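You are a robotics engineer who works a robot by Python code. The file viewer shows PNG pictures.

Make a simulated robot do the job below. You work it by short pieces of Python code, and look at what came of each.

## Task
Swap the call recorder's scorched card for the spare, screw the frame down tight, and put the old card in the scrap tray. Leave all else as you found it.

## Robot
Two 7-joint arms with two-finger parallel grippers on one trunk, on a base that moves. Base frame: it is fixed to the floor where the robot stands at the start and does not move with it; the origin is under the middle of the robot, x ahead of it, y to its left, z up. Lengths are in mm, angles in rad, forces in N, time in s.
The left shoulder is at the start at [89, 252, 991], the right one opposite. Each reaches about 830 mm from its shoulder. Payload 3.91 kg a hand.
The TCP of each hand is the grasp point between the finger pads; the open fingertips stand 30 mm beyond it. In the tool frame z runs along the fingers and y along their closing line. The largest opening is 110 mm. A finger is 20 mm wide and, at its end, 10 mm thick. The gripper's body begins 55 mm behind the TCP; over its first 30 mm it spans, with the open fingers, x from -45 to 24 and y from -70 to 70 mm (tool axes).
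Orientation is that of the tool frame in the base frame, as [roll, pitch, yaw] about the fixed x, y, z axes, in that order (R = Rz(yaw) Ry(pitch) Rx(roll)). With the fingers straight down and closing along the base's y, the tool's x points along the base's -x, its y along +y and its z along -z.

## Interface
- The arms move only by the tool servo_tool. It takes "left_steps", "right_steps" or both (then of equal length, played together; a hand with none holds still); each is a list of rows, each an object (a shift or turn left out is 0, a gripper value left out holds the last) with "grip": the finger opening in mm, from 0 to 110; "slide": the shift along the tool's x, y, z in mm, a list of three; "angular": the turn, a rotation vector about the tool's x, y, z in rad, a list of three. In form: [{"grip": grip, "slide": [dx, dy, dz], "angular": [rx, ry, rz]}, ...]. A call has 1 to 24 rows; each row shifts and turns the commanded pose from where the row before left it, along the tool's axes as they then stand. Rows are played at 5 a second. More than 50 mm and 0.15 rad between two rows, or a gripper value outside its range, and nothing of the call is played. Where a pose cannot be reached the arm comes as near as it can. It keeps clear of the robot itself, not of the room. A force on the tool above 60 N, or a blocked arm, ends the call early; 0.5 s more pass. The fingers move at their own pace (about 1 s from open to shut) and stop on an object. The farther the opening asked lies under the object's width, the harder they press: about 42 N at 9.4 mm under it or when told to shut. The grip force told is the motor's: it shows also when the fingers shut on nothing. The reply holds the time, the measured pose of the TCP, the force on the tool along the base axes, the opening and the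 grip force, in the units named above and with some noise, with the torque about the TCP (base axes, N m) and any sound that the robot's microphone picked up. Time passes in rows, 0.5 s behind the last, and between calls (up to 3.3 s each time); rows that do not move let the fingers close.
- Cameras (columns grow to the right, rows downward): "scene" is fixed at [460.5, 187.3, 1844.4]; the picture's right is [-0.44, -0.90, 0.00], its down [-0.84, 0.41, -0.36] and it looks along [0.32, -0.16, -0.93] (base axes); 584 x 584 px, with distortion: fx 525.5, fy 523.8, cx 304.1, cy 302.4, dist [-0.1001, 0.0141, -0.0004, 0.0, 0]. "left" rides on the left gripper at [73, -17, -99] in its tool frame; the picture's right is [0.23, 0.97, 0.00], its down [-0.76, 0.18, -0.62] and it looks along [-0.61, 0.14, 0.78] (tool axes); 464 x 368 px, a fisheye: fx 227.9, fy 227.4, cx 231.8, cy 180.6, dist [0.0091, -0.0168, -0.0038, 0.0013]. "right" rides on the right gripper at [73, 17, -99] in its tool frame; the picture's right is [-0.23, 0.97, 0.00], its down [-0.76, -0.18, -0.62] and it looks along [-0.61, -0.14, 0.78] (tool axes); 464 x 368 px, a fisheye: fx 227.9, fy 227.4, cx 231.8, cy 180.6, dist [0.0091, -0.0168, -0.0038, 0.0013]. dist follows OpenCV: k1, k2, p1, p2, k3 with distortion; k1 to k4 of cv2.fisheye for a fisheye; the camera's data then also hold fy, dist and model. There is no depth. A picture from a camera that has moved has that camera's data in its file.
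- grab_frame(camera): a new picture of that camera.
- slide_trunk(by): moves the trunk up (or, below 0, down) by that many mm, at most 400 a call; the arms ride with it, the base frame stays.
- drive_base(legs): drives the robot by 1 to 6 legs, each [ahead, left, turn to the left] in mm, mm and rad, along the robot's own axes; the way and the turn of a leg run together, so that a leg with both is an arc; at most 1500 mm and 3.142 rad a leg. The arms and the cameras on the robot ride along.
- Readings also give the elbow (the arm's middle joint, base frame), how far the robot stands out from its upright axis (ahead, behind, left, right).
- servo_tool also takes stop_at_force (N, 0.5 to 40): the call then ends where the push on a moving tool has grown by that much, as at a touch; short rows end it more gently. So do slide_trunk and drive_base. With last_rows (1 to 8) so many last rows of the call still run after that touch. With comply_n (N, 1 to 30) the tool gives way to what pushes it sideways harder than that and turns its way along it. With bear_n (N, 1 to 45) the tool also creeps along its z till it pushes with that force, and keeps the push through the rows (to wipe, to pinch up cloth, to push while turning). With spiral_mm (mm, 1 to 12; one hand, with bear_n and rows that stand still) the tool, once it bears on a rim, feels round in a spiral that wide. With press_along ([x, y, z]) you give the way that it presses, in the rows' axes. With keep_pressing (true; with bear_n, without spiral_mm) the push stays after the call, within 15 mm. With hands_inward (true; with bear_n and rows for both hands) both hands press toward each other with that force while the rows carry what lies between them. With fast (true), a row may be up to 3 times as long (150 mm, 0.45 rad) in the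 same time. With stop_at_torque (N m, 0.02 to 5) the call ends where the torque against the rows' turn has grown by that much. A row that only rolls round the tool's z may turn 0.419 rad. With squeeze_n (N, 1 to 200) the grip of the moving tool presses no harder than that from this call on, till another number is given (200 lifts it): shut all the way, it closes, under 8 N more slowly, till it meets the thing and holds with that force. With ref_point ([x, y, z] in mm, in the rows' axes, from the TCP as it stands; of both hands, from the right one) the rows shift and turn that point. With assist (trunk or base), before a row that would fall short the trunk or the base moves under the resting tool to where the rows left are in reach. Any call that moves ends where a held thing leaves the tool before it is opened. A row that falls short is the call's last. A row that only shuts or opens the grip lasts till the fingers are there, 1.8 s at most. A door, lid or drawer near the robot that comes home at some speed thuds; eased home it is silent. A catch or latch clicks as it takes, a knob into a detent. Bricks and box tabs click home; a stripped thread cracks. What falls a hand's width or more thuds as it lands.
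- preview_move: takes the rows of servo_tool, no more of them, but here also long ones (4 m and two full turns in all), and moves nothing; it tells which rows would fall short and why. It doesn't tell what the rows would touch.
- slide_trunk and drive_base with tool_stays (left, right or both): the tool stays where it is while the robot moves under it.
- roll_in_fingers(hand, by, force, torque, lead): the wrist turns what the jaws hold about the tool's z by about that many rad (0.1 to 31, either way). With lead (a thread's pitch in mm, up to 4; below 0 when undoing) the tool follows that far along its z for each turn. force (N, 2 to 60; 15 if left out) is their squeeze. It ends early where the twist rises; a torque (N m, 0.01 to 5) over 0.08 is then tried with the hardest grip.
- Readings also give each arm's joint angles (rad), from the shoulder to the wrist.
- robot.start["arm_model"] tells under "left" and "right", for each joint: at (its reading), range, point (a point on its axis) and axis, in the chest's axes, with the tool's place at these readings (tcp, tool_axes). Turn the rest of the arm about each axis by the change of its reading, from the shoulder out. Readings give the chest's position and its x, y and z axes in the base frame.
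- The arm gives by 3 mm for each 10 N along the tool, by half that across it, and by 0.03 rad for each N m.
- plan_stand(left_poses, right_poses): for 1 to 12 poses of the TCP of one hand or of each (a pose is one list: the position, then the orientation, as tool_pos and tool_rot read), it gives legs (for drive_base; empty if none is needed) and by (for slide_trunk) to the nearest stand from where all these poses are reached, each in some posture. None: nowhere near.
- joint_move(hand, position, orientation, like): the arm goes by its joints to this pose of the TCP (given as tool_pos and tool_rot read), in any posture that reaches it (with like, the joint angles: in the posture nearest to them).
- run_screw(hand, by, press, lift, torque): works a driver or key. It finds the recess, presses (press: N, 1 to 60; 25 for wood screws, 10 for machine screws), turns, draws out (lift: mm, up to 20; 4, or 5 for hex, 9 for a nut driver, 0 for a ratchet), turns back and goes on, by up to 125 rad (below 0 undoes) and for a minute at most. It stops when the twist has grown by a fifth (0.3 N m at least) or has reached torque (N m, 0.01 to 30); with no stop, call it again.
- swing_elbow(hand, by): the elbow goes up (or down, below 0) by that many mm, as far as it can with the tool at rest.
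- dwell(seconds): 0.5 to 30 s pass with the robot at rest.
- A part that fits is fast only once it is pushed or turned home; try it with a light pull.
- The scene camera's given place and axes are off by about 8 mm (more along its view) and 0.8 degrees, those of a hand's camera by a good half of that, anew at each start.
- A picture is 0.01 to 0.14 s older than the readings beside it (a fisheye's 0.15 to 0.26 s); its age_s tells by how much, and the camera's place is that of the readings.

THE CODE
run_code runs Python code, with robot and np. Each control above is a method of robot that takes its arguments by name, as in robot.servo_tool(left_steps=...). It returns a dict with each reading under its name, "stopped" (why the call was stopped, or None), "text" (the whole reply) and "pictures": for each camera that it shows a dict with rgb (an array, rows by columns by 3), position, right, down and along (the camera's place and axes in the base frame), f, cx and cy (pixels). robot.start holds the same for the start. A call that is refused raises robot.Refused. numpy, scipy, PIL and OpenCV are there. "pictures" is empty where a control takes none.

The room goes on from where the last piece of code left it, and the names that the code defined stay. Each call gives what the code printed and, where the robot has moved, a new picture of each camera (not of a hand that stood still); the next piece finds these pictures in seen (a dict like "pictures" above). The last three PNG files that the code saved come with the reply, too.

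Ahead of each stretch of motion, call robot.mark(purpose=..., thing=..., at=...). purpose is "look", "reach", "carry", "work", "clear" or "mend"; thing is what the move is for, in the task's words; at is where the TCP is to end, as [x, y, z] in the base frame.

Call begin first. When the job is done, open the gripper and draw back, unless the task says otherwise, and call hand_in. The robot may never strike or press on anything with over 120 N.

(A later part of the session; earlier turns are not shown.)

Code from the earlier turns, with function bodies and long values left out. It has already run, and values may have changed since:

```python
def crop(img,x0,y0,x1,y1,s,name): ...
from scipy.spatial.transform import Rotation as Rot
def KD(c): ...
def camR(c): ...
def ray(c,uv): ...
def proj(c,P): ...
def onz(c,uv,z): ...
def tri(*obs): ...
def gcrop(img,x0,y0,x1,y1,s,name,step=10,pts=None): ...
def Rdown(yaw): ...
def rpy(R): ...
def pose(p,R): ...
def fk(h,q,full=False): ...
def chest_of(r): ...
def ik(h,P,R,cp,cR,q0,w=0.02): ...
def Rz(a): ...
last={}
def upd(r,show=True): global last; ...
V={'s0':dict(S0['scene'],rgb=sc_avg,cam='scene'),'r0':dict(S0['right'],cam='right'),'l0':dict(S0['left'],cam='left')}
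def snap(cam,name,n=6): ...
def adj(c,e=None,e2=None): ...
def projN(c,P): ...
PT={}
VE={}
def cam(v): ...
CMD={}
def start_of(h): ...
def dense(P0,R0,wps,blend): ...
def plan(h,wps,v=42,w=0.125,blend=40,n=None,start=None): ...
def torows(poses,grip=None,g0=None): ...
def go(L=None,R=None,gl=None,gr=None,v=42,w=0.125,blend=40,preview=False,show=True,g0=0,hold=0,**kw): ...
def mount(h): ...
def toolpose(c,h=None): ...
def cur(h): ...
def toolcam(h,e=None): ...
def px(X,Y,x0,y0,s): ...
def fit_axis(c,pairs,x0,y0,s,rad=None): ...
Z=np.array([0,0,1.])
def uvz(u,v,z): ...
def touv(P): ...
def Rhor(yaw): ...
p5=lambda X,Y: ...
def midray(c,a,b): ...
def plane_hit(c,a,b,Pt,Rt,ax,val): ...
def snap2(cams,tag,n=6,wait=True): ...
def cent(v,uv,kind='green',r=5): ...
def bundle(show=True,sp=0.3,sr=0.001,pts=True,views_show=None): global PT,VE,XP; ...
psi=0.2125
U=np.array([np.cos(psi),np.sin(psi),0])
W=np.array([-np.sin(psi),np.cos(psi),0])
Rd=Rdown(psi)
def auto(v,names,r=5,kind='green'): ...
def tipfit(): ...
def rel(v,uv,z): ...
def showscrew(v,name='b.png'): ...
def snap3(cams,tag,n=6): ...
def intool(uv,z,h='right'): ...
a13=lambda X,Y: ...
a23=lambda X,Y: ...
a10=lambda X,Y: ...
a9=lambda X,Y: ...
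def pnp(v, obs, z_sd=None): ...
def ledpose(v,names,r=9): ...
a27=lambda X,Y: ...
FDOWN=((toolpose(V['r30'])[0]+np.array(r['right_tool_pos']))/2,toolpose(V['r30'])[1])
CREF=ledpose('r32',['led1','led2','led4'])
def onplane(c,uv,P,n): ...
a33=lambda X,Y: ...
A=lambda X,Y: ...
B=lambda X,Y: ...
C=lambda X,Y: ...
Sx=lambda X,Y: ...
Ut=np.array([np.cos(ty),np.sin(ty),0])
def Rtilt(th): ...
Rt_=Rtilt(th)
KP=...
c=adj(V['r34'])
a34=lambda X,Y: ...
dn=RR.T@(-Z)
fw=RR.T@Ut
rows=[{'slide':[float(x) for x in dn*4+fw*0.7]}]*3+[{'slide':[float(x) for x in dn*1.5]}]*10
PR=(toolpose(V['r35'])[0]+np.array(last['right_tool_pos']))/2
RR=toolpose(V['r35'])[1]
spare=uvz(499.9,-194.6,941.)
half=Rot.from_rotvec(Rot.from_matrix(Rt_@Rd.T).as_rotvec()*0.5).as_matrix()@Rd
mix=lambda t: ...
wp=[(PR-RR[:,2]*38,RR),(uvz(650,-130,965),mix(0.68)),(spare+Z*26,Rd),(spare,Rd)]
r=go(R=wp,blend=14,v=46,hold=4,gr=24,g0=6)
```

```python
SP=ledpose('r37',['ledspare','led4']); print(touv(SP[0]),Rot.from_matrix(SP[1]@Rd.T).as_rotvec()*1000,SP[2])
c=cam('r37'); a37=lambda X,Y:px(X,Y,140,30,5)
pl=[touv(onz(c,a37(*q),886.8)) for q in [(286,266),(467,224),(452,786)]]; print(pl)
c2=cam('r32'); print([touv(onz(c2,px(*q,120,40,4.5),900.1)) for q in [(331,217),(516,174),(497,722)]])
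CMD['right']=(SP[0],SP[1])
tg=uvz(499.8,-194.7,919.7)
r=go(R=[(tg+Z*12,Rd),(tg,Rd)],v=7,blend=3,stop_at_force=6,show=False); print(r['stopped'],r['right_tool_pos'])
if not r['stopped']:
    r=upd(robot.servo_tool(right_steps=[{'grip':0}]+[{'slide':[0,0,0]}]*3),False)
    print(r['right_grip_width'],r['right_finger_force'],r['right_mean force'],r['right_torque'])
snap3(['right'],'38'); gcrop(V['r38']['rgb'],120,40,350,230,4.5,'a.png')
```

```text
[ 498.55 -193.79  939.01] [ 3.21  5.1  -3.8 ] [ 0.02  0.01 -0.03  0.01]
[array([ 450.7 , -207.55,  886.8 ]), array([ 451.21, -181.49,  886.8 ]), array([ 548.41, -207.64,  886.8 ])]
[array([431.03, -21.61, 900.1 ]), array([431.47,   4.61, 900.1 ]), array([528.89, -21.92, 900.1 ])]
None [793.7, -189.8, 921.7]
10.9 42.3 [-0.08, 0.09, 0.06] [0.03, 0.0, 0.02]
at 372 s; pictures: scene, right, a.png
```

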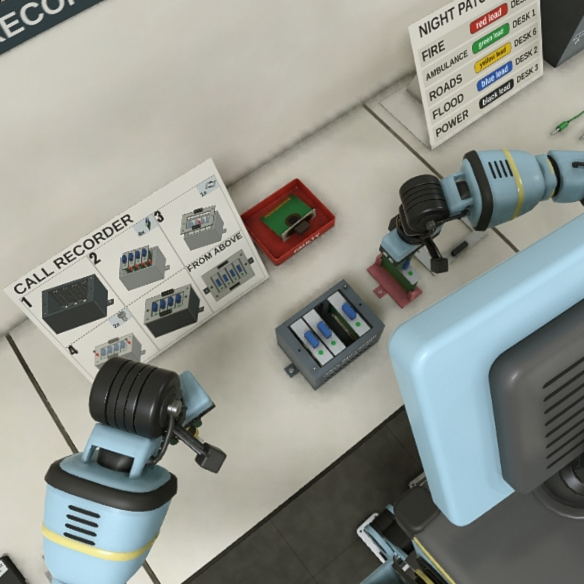

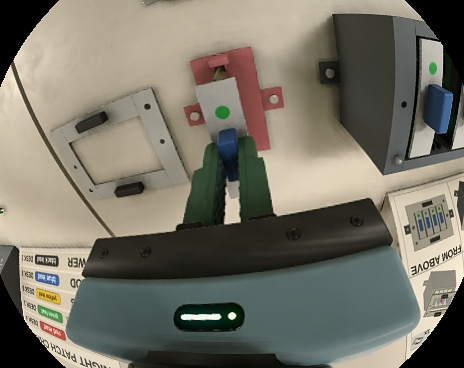

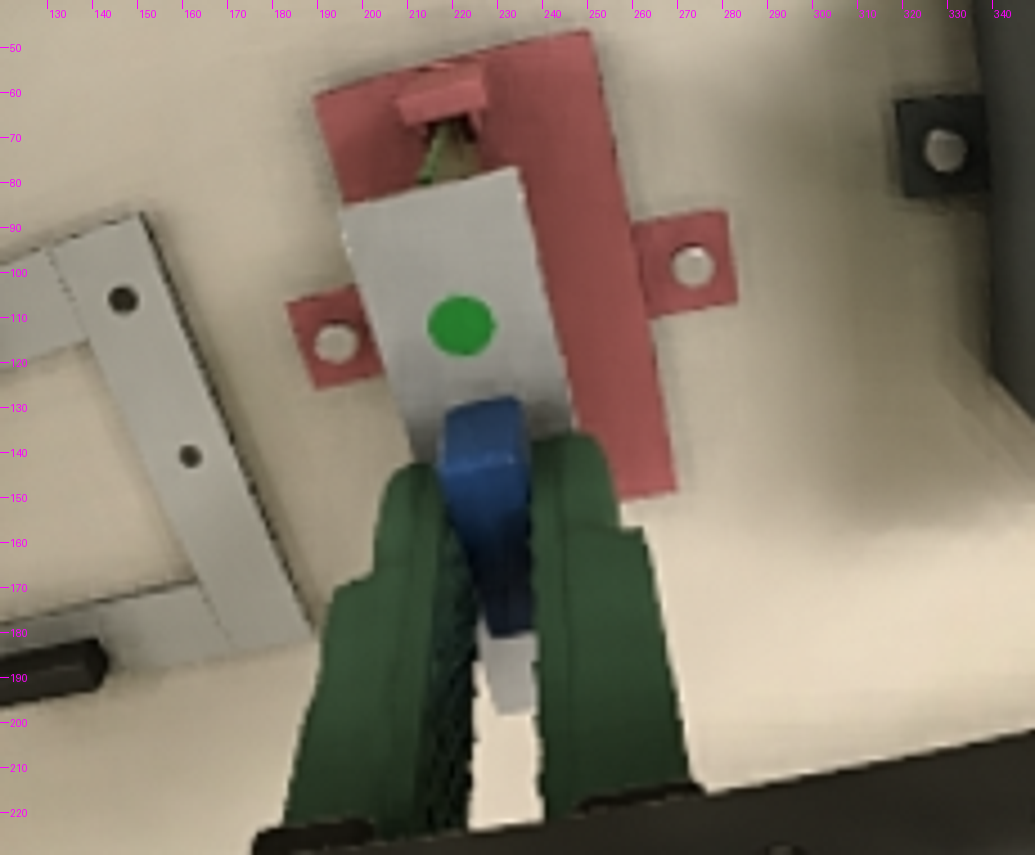

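```python
b=lambda X,Y:px(X,Y,120,40,4.5)
for n,qs in dict(old=[(331,217),(516,174)],new=[(340,205),(518,166)]).items():
    for z in (33,35,37): A_=intool(b(*qs[0]),z);B_=intool(b(*qs[1]),z); print(n,z,(A_+B_)/2,np.linalg.norm(A_-B_))
SG=ledpose('r38',['ledspare','led4'],8); print(touv(SG[0]),SG[1].T@(PT['ledspare']-SG[0]),SG[2])
CMD['right']=(SG[0],SG[1])
tg=uvz(480.0,-8.4,1024)
wp=[(SG[0]+Z*140,Rd),(np.array([tg[0],tg[1],1060.]),Rd),(tg,Rd)]
for P_,R_ in plan('right',wp,blend=18,v=30): print(touv(P_+R_@[0,0,115]))
go(R=wp,blend=18,v=30,preview=True)
```

```text
old 33 [48.72 -0.1  33.  ] 26.259434965865356
old 35 [48.27 -0.39 35.  ] 26.634213750997613
old 37 [47.83 -0.67 37.  ] 27.008992536129874
new 33 [49.92  1.03 33.  ] 25.05396385717318
new 35 [49.49  0.76 35.  ] 25.41153796908171
new 37 [49.07  0.5  37.  ] 25.76911208099023
[ 500.24 -194.78  920.96] [27.88  0.1  34.03] [-0.02 -0.03  0.    0.06]
[ 500.46 -195.12  805.96]
[ 500.44 -195.09  817.26]
[ 500.4  -195.04  839.86]
[ 500.36 -194.97  868.1 ]
[ 500.32 -194.9   896.35]
[ 500.27 -194.83  924.6 ]
[ 498.76 -181.14  945.59]
[ 495.71 -153.07  945.75]
[ 492.66 -124.99  945.6 ]
[489.61 -96.91 945.46]
[486.56 -68.83 945.31]
[483.51 -40.75 945.17]
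[480.55 -13.43 941.43]
[480.   -8.4 920.3]
[480.   -8.4 909. ]
14 rows; every row is in reach
at 372 s; pictures: scene
```

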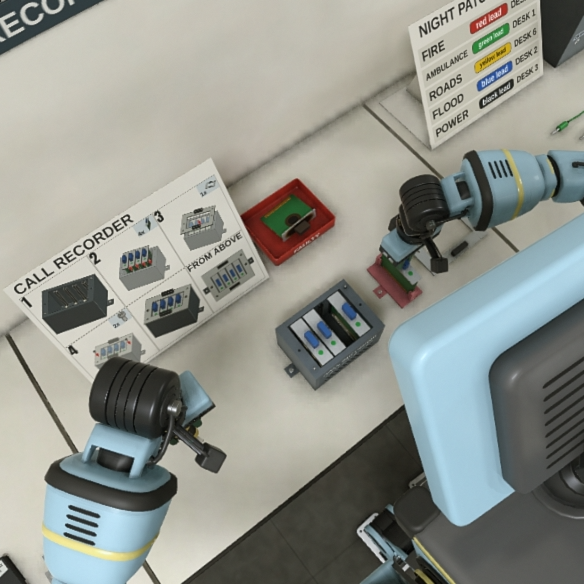

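```python
robot.mark(purpose='carry',thing='spare card',at=[float(x) for x in uvz(480.3,-8.4,934)])
CMD['right']=(SG[0],SG[1])
tg=uvz(480.4,-8.4,1020)
wp=[(SG[0]+Z*140,Rd),(np.array([tg[0],tg[1],1060.]),Rd),(tg,Rd)]
r=go(R=wp,blend=18,v=30,hold=4)
snap3(['right','left'],'39')
IP=ledpose('r39',['led1','led2'],7); print(touv(IP[0]),Rot.from_matrix(IP[1]@Rd.T).as_rotvec()*1000,IP[2])
gcrop(V['r39']['rgb'],170,40,290,130,9,'a.png',step=5); gcrop(V['r33']['rgb'],170,40,290,130,9,'c.png',step=5); gcrop(V['l39']['rgb'],0,40,100,140,10,'b.png',step=5)
```

```text
right n 18 pos [ 734.4   -12.33 1020.76] err [-0.77 -0.24  0.76] rot err mrad [-2.36 -2.1   2.4 ] F [0.1, -0.6, -1.8] T [0.02, 0.0, 0.02] grip 10.9 41.9 q [2.176, 0.236, -1.616, 1.607, -1.41, 1.56, -1.784]
stopped: None | t 375.8 | extra: ['left_mean force: [0.11, 0.17, -0.95]', 'right_mean force: [-0.23, -0.13, -0.96]', "right joints allow a turn about the tool's z of: [5.236, -1.222]"]
[ 479.69   -8.28 1020.82] [-2.31 -2.11  2.42] [ 0.01 -0.01 -0.    0.01]
at 376 s; pictures: scene, right, a.png, c.png, b.png
```

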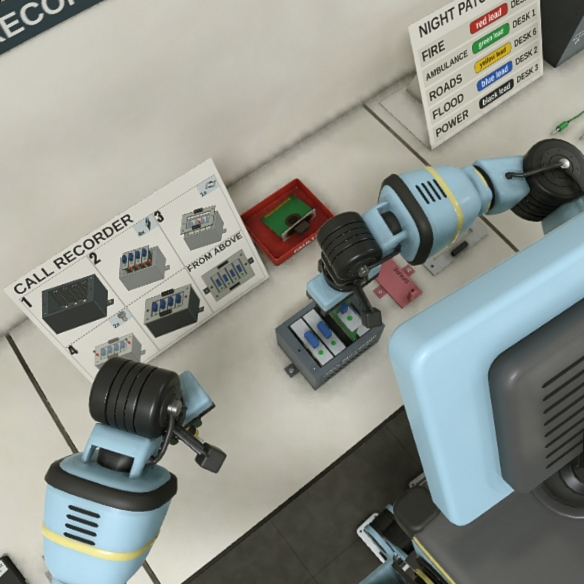

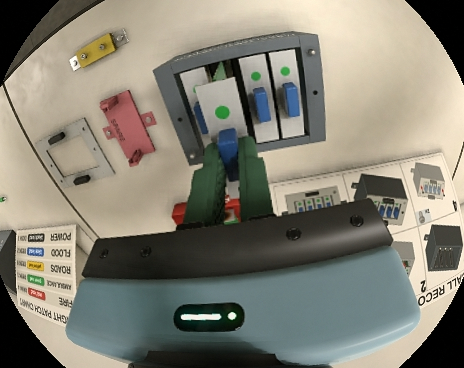

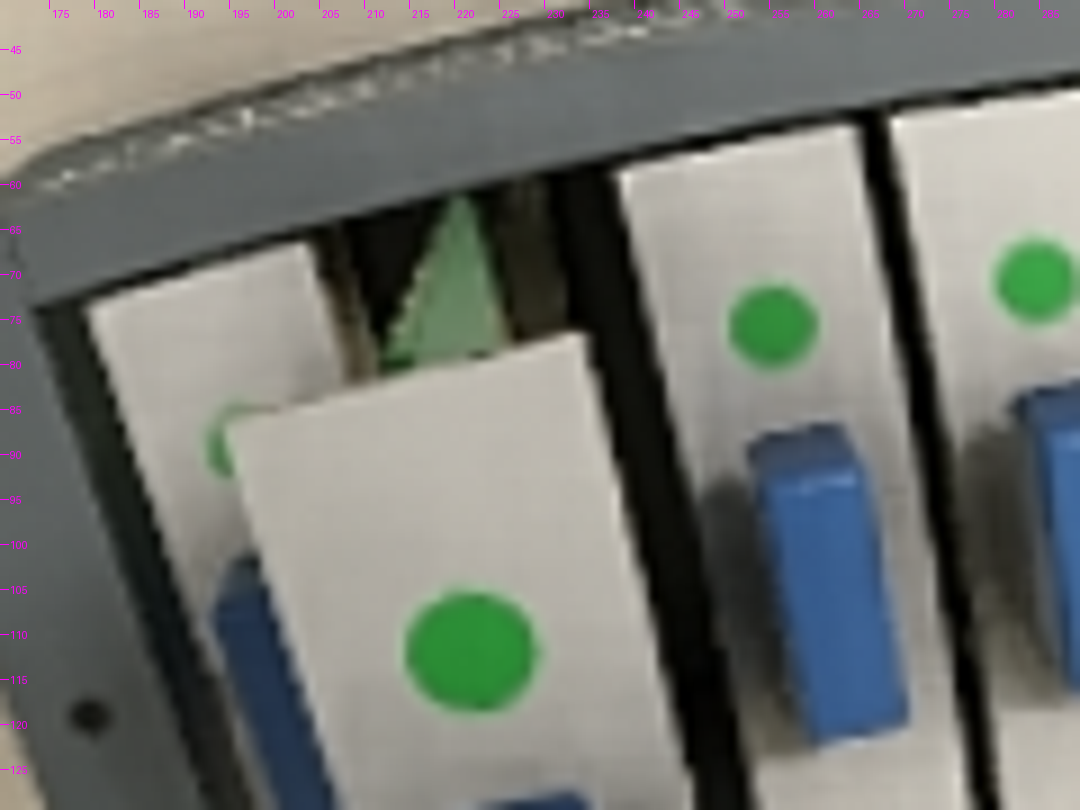

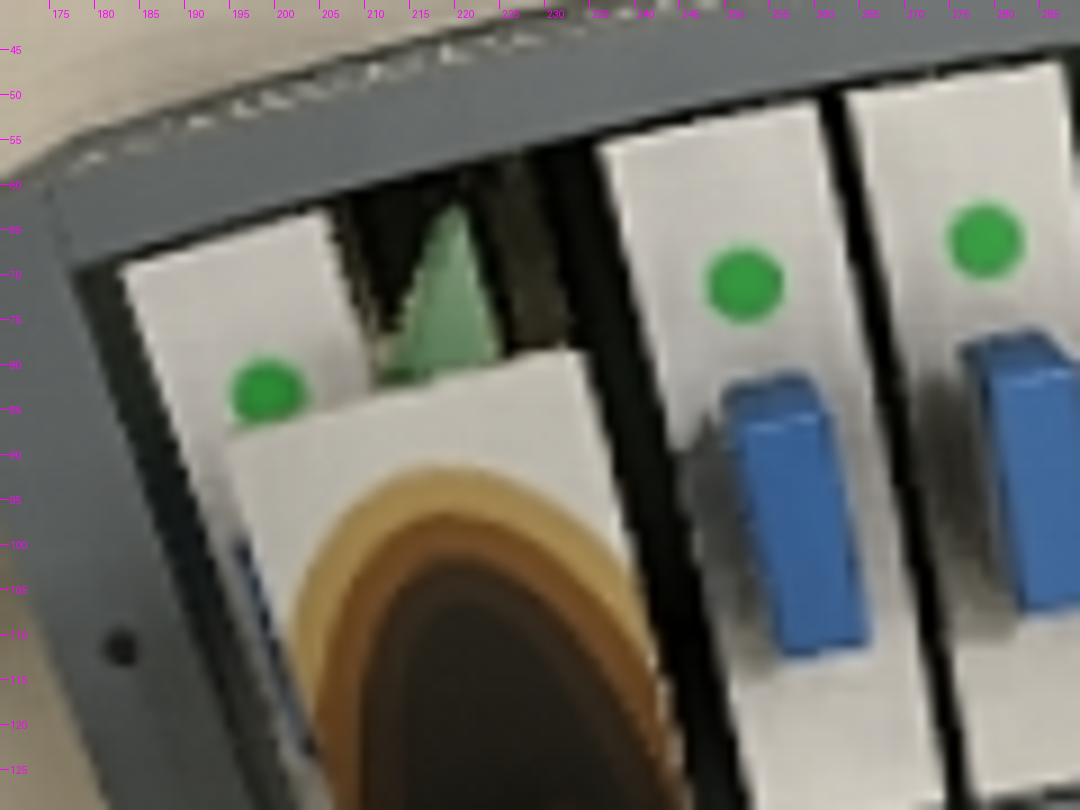

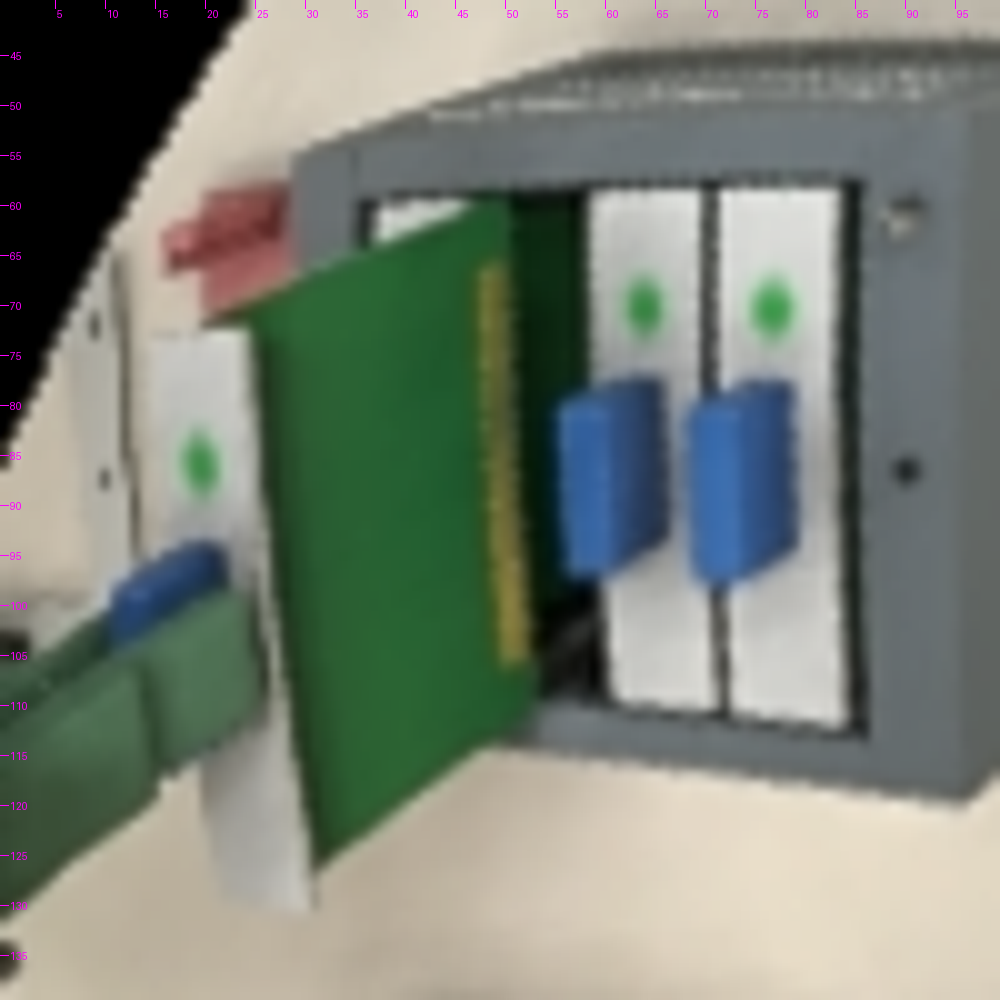

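```python
oldc=intool((220.0,62.0),113); newc=intool((220.6,60.6),114); print(oldc,newc)
Xo=touv(CREF[0]+CREF[1]@oldc); Xn=touv(IP[0]+IP[1]@newc); print('old seated corner',Xo,'spare now',Xn)
d=Xo-Xn; print(d)
dv=U*d[0]+W*d[1]; dt=IP[1].T@dv; dr=Rot.from_matrix(IP[1].T@CREF[1]).as_rotvec(); print(dt,dr*1000)
rows=[{'slide':[float(dt[0]),float(dt[1]),2]}]+[{'slide':[0,0,2.5]}]*9
r=upd(robot.servo_tool(right_steps=rows,stop_at_force=5),False); print(r['stopped'],r['right_tool_pos'],r['right_wrist_force'],r['right_torque'])
snap2(['right','left'],'40')
IP=ledpose('r40',['led1','led2'],7); print(touv(IP[0]),Rot.from_matrix(IP[1]@Rd.T).as_rotvec()*1000,last['right_mean force'])
gcrop(V['r40']['rgb'],170,40,290,130,9,'a.png',step=5); gcrop(V['l40']['rgb'],0,40,100,140,10,'b.png',step=5)
```

```text
[ 49.66   0.09 113.  ] [ 50.73   0.89 114.  ]
old seated corner [430.44  -8.45 819.89] spare now [429.13  -7.82 906.74]
[  1.31  -0.63 -86.85]
[-1.31 -0.63  0.  ] [-1.31  0.44  4.27]
None [736.7, -12.9, 995.7] [-2.0, -0.7, -0.1] [-0.07, 0.17, -0.03]
[482.    -9.3  995.07] [-3.18  2.63  0.48] [-2.03, -0.81, 0.21]
at 379 s; pictures: scene, right, a.png, b.png
```

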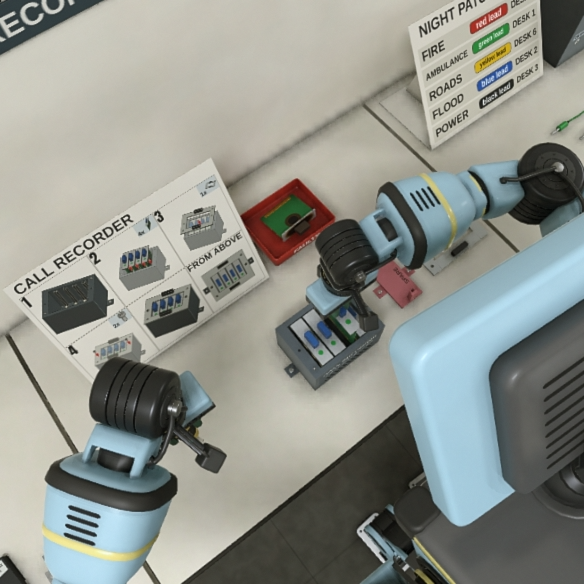

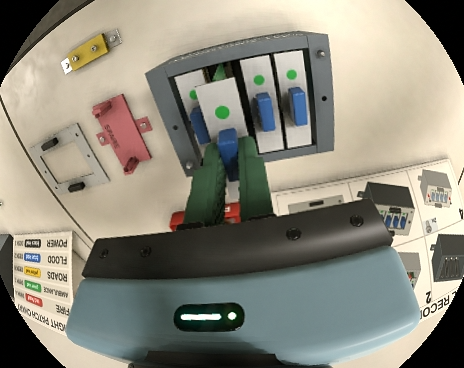

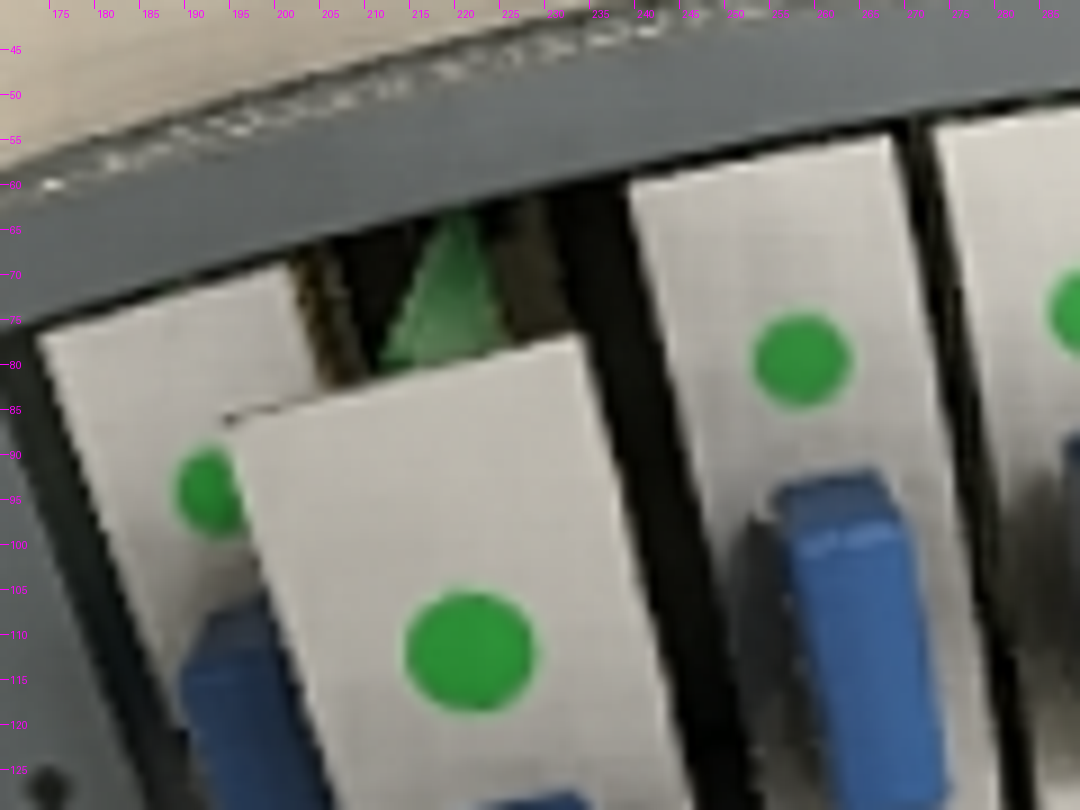

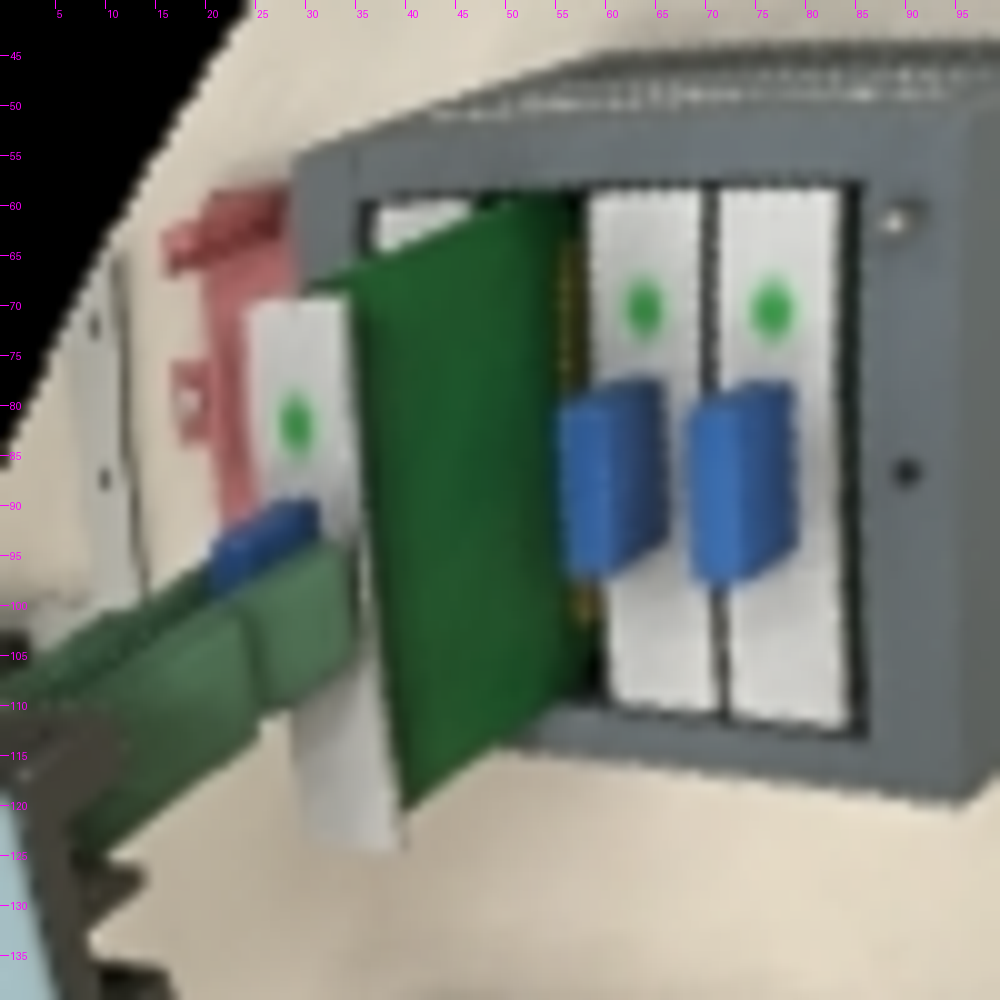

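```python
rows=[{'slide':[1.1,0.4,3]}]+[{'slide':[0,0,5]}]*9+[{'slide':[0,0,2]}]*7
r=upd(robot.servo_tool(right_steps=rows,stop_at_force=6),False); print(r['stopped'],r['right_tool_pos'],r['right_wrist_force'],r['right_torque'],[l for l in r['text'].split('\n') if 'heard' in l])
snap2(['right','left'],'41')
IP=ledpose('r41',['led1','led2','led4'],9); print(touv(IP[0]),Rot.from_matrix(IP[1]@Rd.T).as_rotvec()*1000,last['right_mean force'])
gcrop(V['r41']['rgb'],120,40,350,230,4.5,'a.png'); gcrop(V['l41']['rgb'],0,40,100,140,10,'b.png',step=5)
```

```text
None [736.0, -12.6, 935.6] [-0.1, -0.9, 2.3] [-0.08, 0.04, 0.02] []
[481.28  -8.59 934.51] [-4.4  -1.33  0.98] [-0.01, -0.2, 2.09]
at 383 s; pictures: scene, right, a.png, b.png
```

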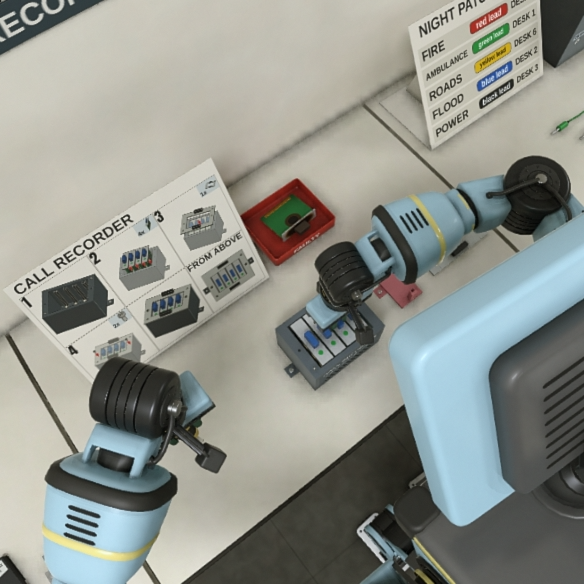

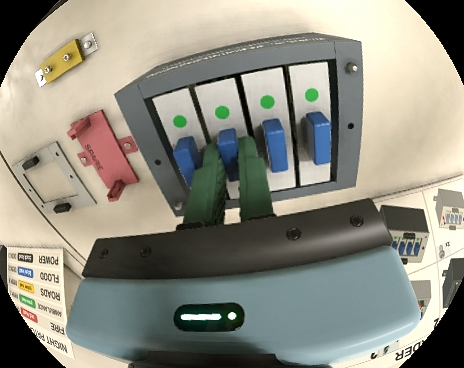

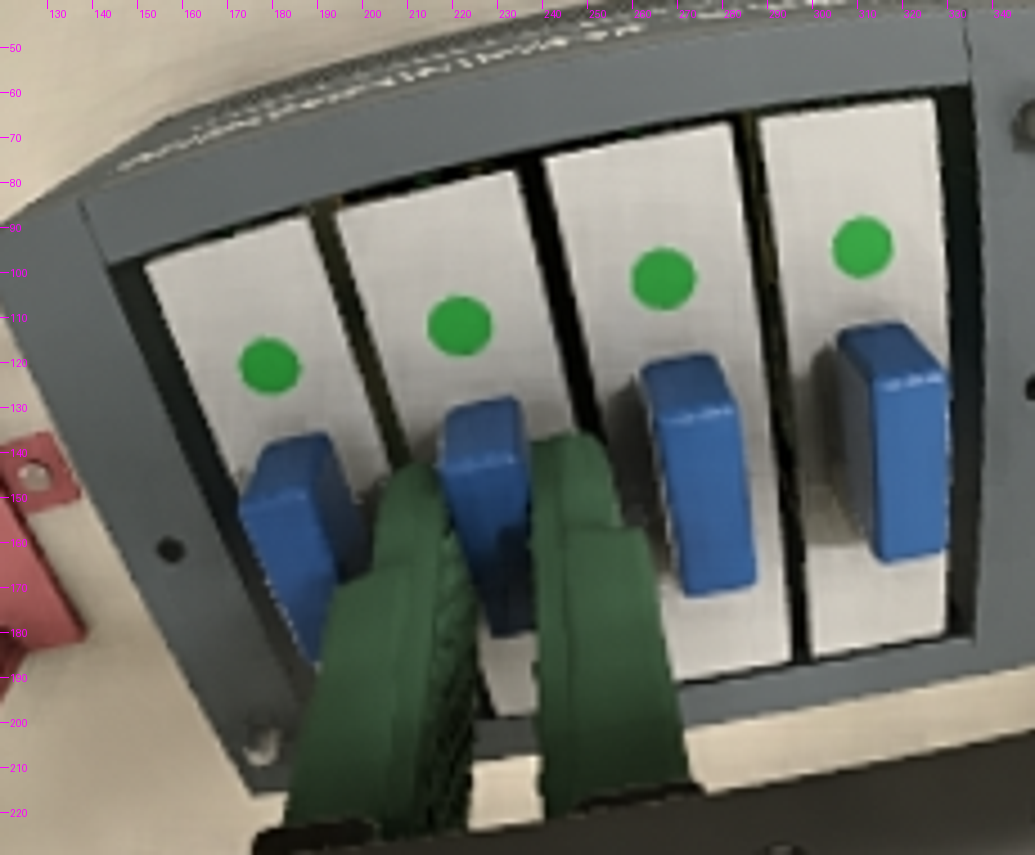

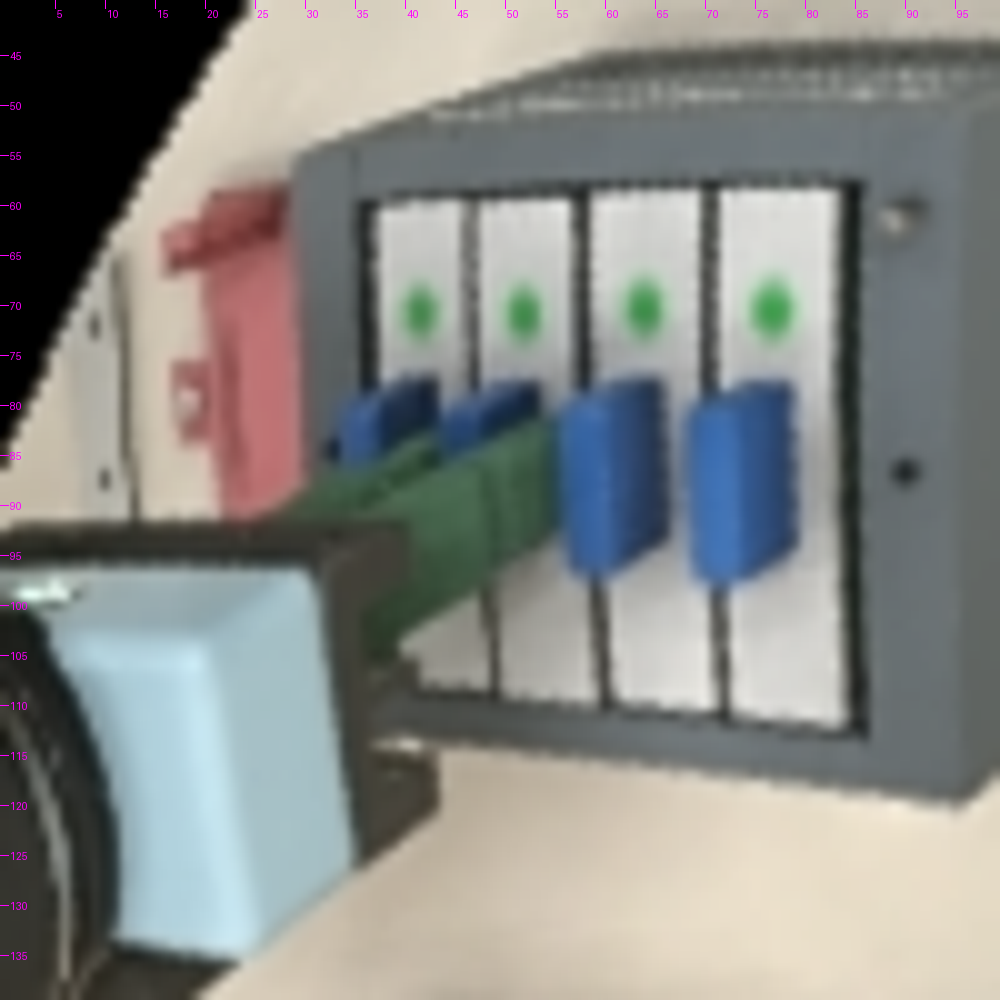

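```python
robot.mark(purpose='work',thing='spare card',at=[float(x) for x in uvz(481,-8.5,933)])
rows=[{'slide':[0,0,1]}]*11
r=upd(robot.servo_tool(right_steps=rows,stop_at_force=25),False); print(r['stopped'],r['right_tool_pos'],r['right_wrist_force'],r['right_torque'],[l for l in r['text'].split('\n') if 'heard' in l])
snap2(['right','left'],'42')
IP=ledpose('r42',['led1','led2','led4'],9); print(touv(IP[0]),Rot.from_matrix(IP[1]@Rd.T).as_rotvec()*1000,last['right_mean force'])
for v in ['r38','r41','r42']: print(cent(v,(222,111.5),'green',10))
for v in ['l41','l42']: print([np.round(cent(v,(x,70.5),'green',4),2) for x in (41.5,52,63.8,76.7)])
gcrop(V['r42']['rgb'],120,40,350,230,4.5,'a.png')
```

```text
None [734.6, -12.5, 934.5] [-1.9, -2.6, 23.1] [-0.22, 0.18, 0.01] ['heard: snap']
[480.63  -8.49 933.51] [-1.93 -6.41  1.52] [-1.87, -2.42, 23.51]
(222.1245359311882, 111.85238723775875)
(221.74429442615383, 111.91521148147243)
(221.6632434982931, 111.94208831774408)
[array([41.55, 70.78]), array([51.82, 70.87]), array([63.96, 70.26]), array([76.8 , 70.48])]
[array([41.72, 71.3 ]), array([52.36, 71.03]), array([64.14, 70.94]), array([76.97, 71.11])]
at 386 s; pictures: scene, a.png
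```

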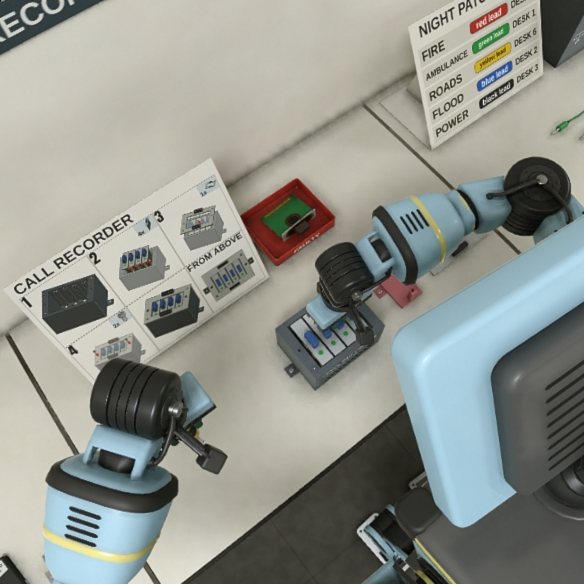

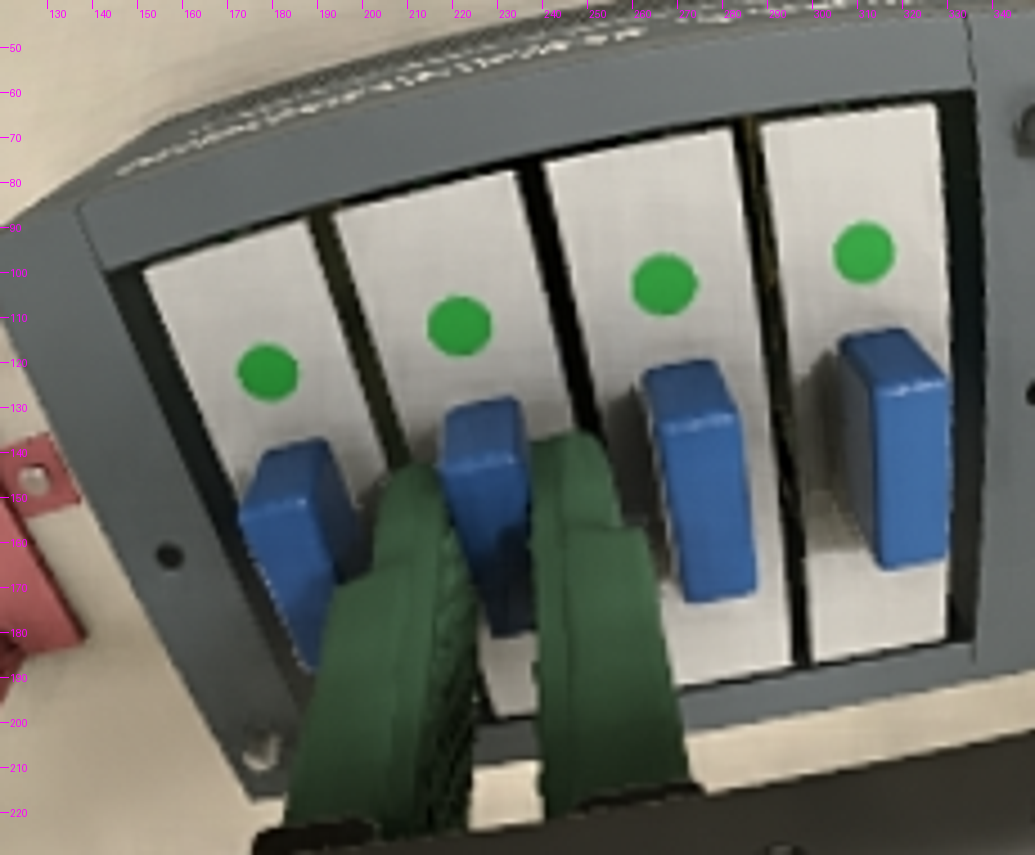

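```python
rows=[{'slide':[0,0,-z]} for z in (4,4,2.5,1.5)]+[{'slide':[0,0,0]}]*4
r=upd(robot.servo_tool(right_steps=rows),False); print(r['stopped'],r['right_tool_pos'],r['right_mean force'],r['right_torque'],[l for l in r['text'].split('\n') if 'heard' in l])
snap3(['right'],'43'); IP=ledpose('r43',['led1','led2','led4'],9); print(touv(IP[0]))
```

```text
None [734.6, -12.6, 934.5] [-0.55, 0.17, -0.58] [0.08, -0.01, 0.0] []
[480.62  -8.52 933.51]
at 388 s; pictures: scene
```

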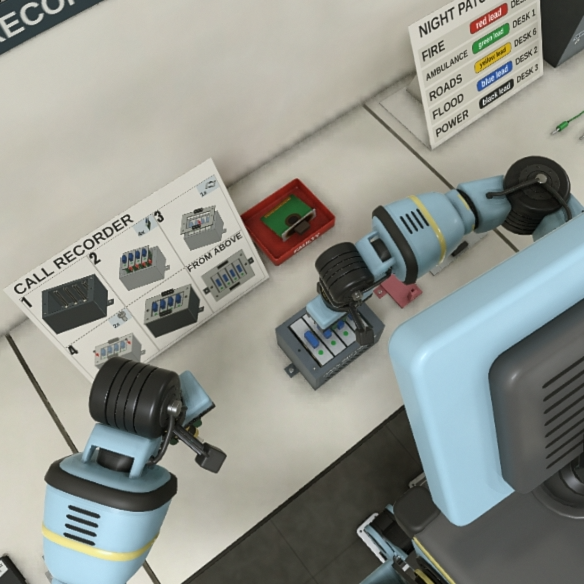

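```python
rows=[{'slide':[0,0,-1]}]*2+[{'slide':[0,0,0]}]*4
r=upd(robot.servo_tool(right_steps=rows),False); print(r['stopped'],r['right_tool_pos'],r['right_mean force'],r['right_torque'],[l for l in r['text'].split('\n') if 'heard' in l])
snap3(['right'],'44'); IP=ledpose('r44',['led1','led2','led4'],9); print(touv(IP[0]),IP[3], ledpose('r43',['led1','led2','led4'],9)[3])
```

```text
None [734.7, -12.6, 934.5] [-2.35, 1.55, -6.63] [0.03, -0.08, -0.02] []
[480.66  -8.56 933.5 ] [('led1', (311.6073900527861, 95.62010442931734)), ('led2', (267.1412567400143, 102.71692812396391)), ('led4', (179.17340795387094, 122.22767743576698))] [('led1', (311.5882398864442, 95.68596877217884)), ('led2', (267.1191243997336, 102.78115251147955)), ('led4', (179.149900990099, 122.25967137139246))]
at 389 s; pictures: scene
```

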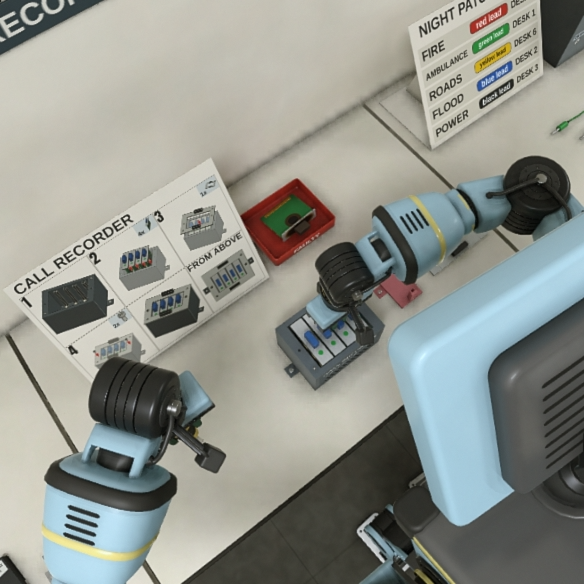

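```python
robot.mark(purpose='clear',thing='spare card',at=[float(x) for x in uvz(480.6,-8.5,975)])
r=upd(robot.servo_tool(right_steps=[{'slide':[0,0,2.5]},{'grip':20}]),False); print(r['right_wrist_force'],r['right_grip_width'])
PR,RR=cur('right'); PR=(PR+np.array(r['right_tool_pos']))/2; CMD['right']=(PR,RR)
tg=FDOWN[0]+Z*1.5
wp=[(PR+Z*48,Rd),(np.array([tg[0],tg[1],965.])+W*20,Rdown(psi-1.35)),(tg+Z*30,FDOWN[1]),(tg,FDOWN[1])]
for P_,R_ in plan('right',wp,blend=18,v=40): print(touv(P_+R_@[0,0,30]))
robot.mark(purpose='reach',thing='frame',at=[float(x) for x in FDOWN[0]])
r=go(R=wp,blend=18,v=40,hold=4,gr=28,g0=4)
snap3(['right','scene'],'45'); gcrop(V['r45']['rgb'],100,0,400,240,3.5,'a.png')
```

```text
[-0.2, -0.5, -0.7] 19.8
[481.76  -8.96 904.58]
[481.71  -8.95 920.07]
[481.33 -14.99 949.07]
[479.88 -44.24 950.67]
[478.44 -73.51 949.1 ]
[ 476.99 -102.78  947.52]
[ 475.55 -132.04  945.94]
[ 474.11 -161.31  944.37]
[ 472.66 -190.58  942.79]
[ 471.22 -219.84  941.22]
[ 469.77 -249.11  939.64]
[ 468.33 -278.37  938.06]
[ 466.89 -307.64  936.49]
[ 465.64 -334.41  927.92]
[ 465.53 -344.27  891.02]
[ 465.53 -352.01  853.06]
[ 465.53 -355.34  822.3 ]
[ 465.53 -355.34  806.81]
right n 21 pos [ 793.25 -355.15  836.31] err [-0.53 -0.83 -0.5 ] rot err mrad [-1.27  1.07 -4.16] F [2.2, -0.5, -0.1] T [-0.01, -0.05, -0.03] grip 28.4 1.1 q [1.936, 1.089, -1.876, 1.833, -1.705, 1.229, -0.798]
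stopped: None | t 393.8 | extra: ['left_mean force: [-0.03, -0.02, -0.61]', 'right_mean force: [2.2, -0.17, 0.17]', "right joints allow a turn about the tool's z of: [3.84, -2.094]"]
at 394 s; pictures: scene, right, a.png
```

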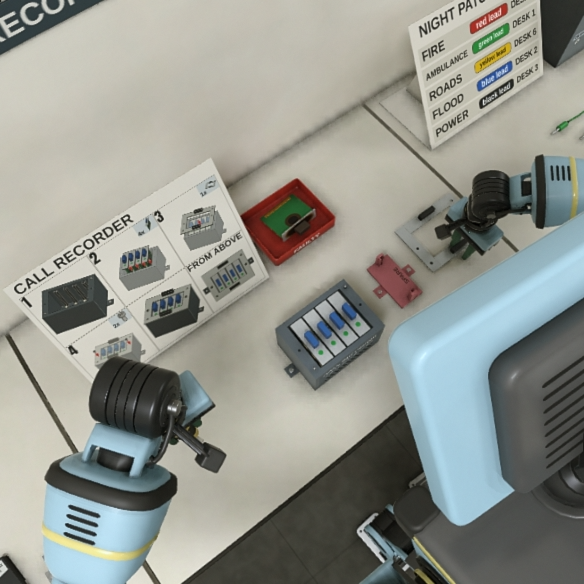

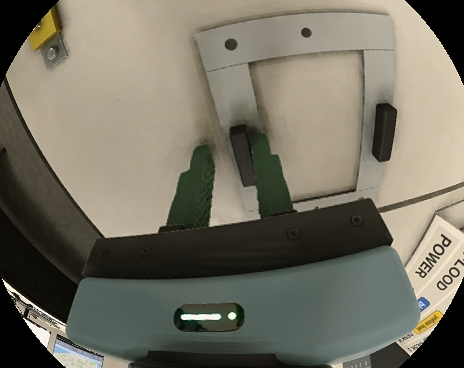

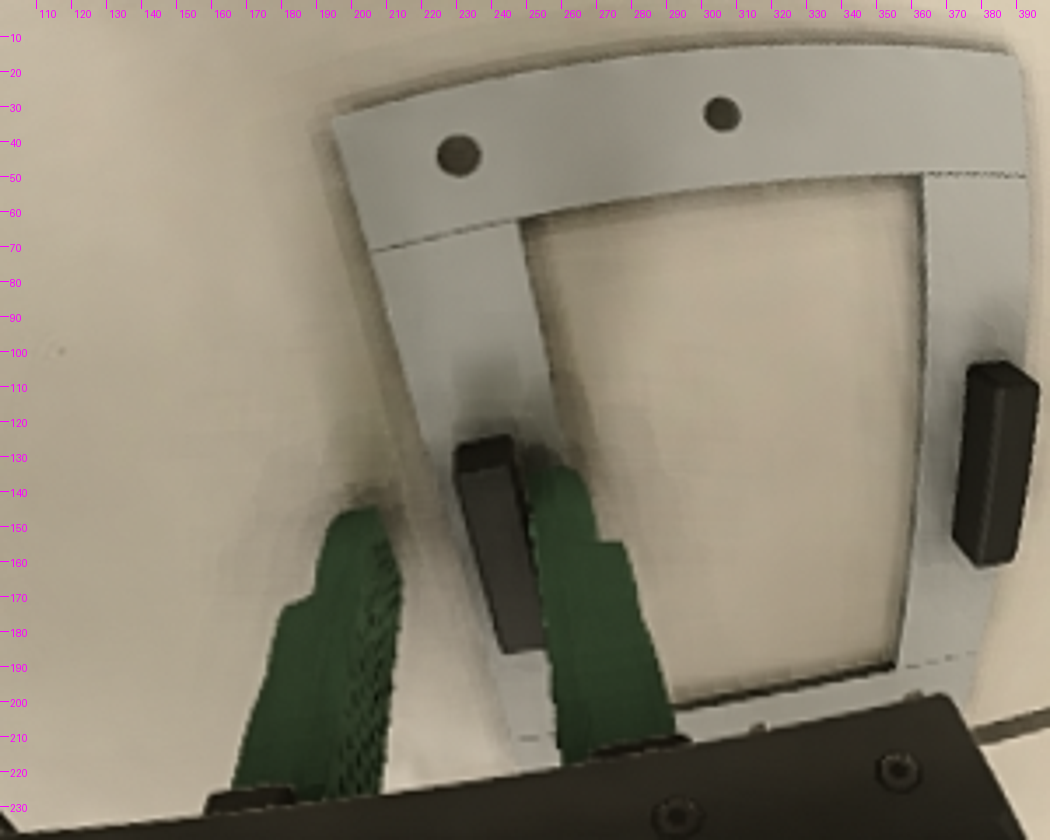

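```python
def holes(v,guess,r=9): 
    o=[]
    for g in guess:
        q=cent(v,g,'dark',r); q=cent(v,q,'dark',r); o.append(q)
    return o
for v,g,rr in [('r30',[(215.5,42.5),(292,28.5)],9),('r38',[(147,106),(162,141)],5),('r45',[(231,44),(306,32)],9)]:
    hs=holes(v,g,rr); c=cam(v) if v in VE else adj(V[v]); print(v,np.round(hs,1).tolist(),[touv(onz(c,q,803.5))[:2] for q in hs])
PR,RR=toolpose(V['r45']); hs=holes('r45',[(231,44),(306,32)]); h0=holes('r29',[(215.5,42.5),(292,28.5)])
print([intool(q,32.6) for q in hs]); print([intool(q,31.9) for q in holes('r30',[(215.5,42.5),(292,28.5)])])
```

```text
r30 [[215.3, 42.4], [291.6, 28.3]] [array([ 474.6 , -281.57]), array([ 519.59, -281.6 ])]
r38 [[146.9, 106.1], [161.7, 141.0]] [array([ 474.72, -283.1 ]), array([ 519.85, -283.11])]
r45 [[230.4, 44.1], [305.6, 32.2]] [array([ 481.09, -286.23]), array([ 526.37, -286.53])]
[array([69.96, 15.81, 32.6 ]), array([69.97, 61.11, 32.6 ])]
[array([73.21,  7.69, 31.9 ]), array([73.3 , 52.85, 31.9 ])]
at 394 s; pictures: none, as the robot has not moved
```

```python
robot.mark(purpose='mend',thing='frame',at=[float(x) for x in PR+RR@[-3.3,8,0.7]])
r=upd(robot.servo_tool(right_steps=[{'slide':[-1.6,4,0]},{'slide':[-1.7,3.8,0.7]},{'slide':[0,0,0]},{'grip':0}]+[{'slide':[0,0,0]}]*3),False)
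print(r['right_grip_width'],r['right_finger_force'],r['right_mean force'],r['right_torque'],r['right_tool_pos'])
snap3(['right'],'46'); gcrop(V['r46']['rgb'],100,0,400,240,3.5,'a.png')
h1=holes('r46',[(215.5,42.5),(292,28.5)]); print(h1,h0); print([intool(q,31.9) for q in h1],[intool(q,31.9) for q in h0])
```

```text
11.4 41.8 [-0.31, 0.06, 0.03] [-0.03, 0.02, 0.02] [800.8, -356.6, 835.1]
[(215.89123263671632, 43.457802527843825), (292.60146950771497, 29.871648084848097)] [(215.09628536080763, 42.78325969205819), (291.40778417732565, 28.219313336823994)]
[array([72.47,  7.85, 31.9 ]), array([72.26, 53.25, 31.9 ])] [array([72.99,  7.51, 31.9 ]), array([73.37, 52.72, 31.9 ])]
at 396 s; pictures: scene, right, a.png
```

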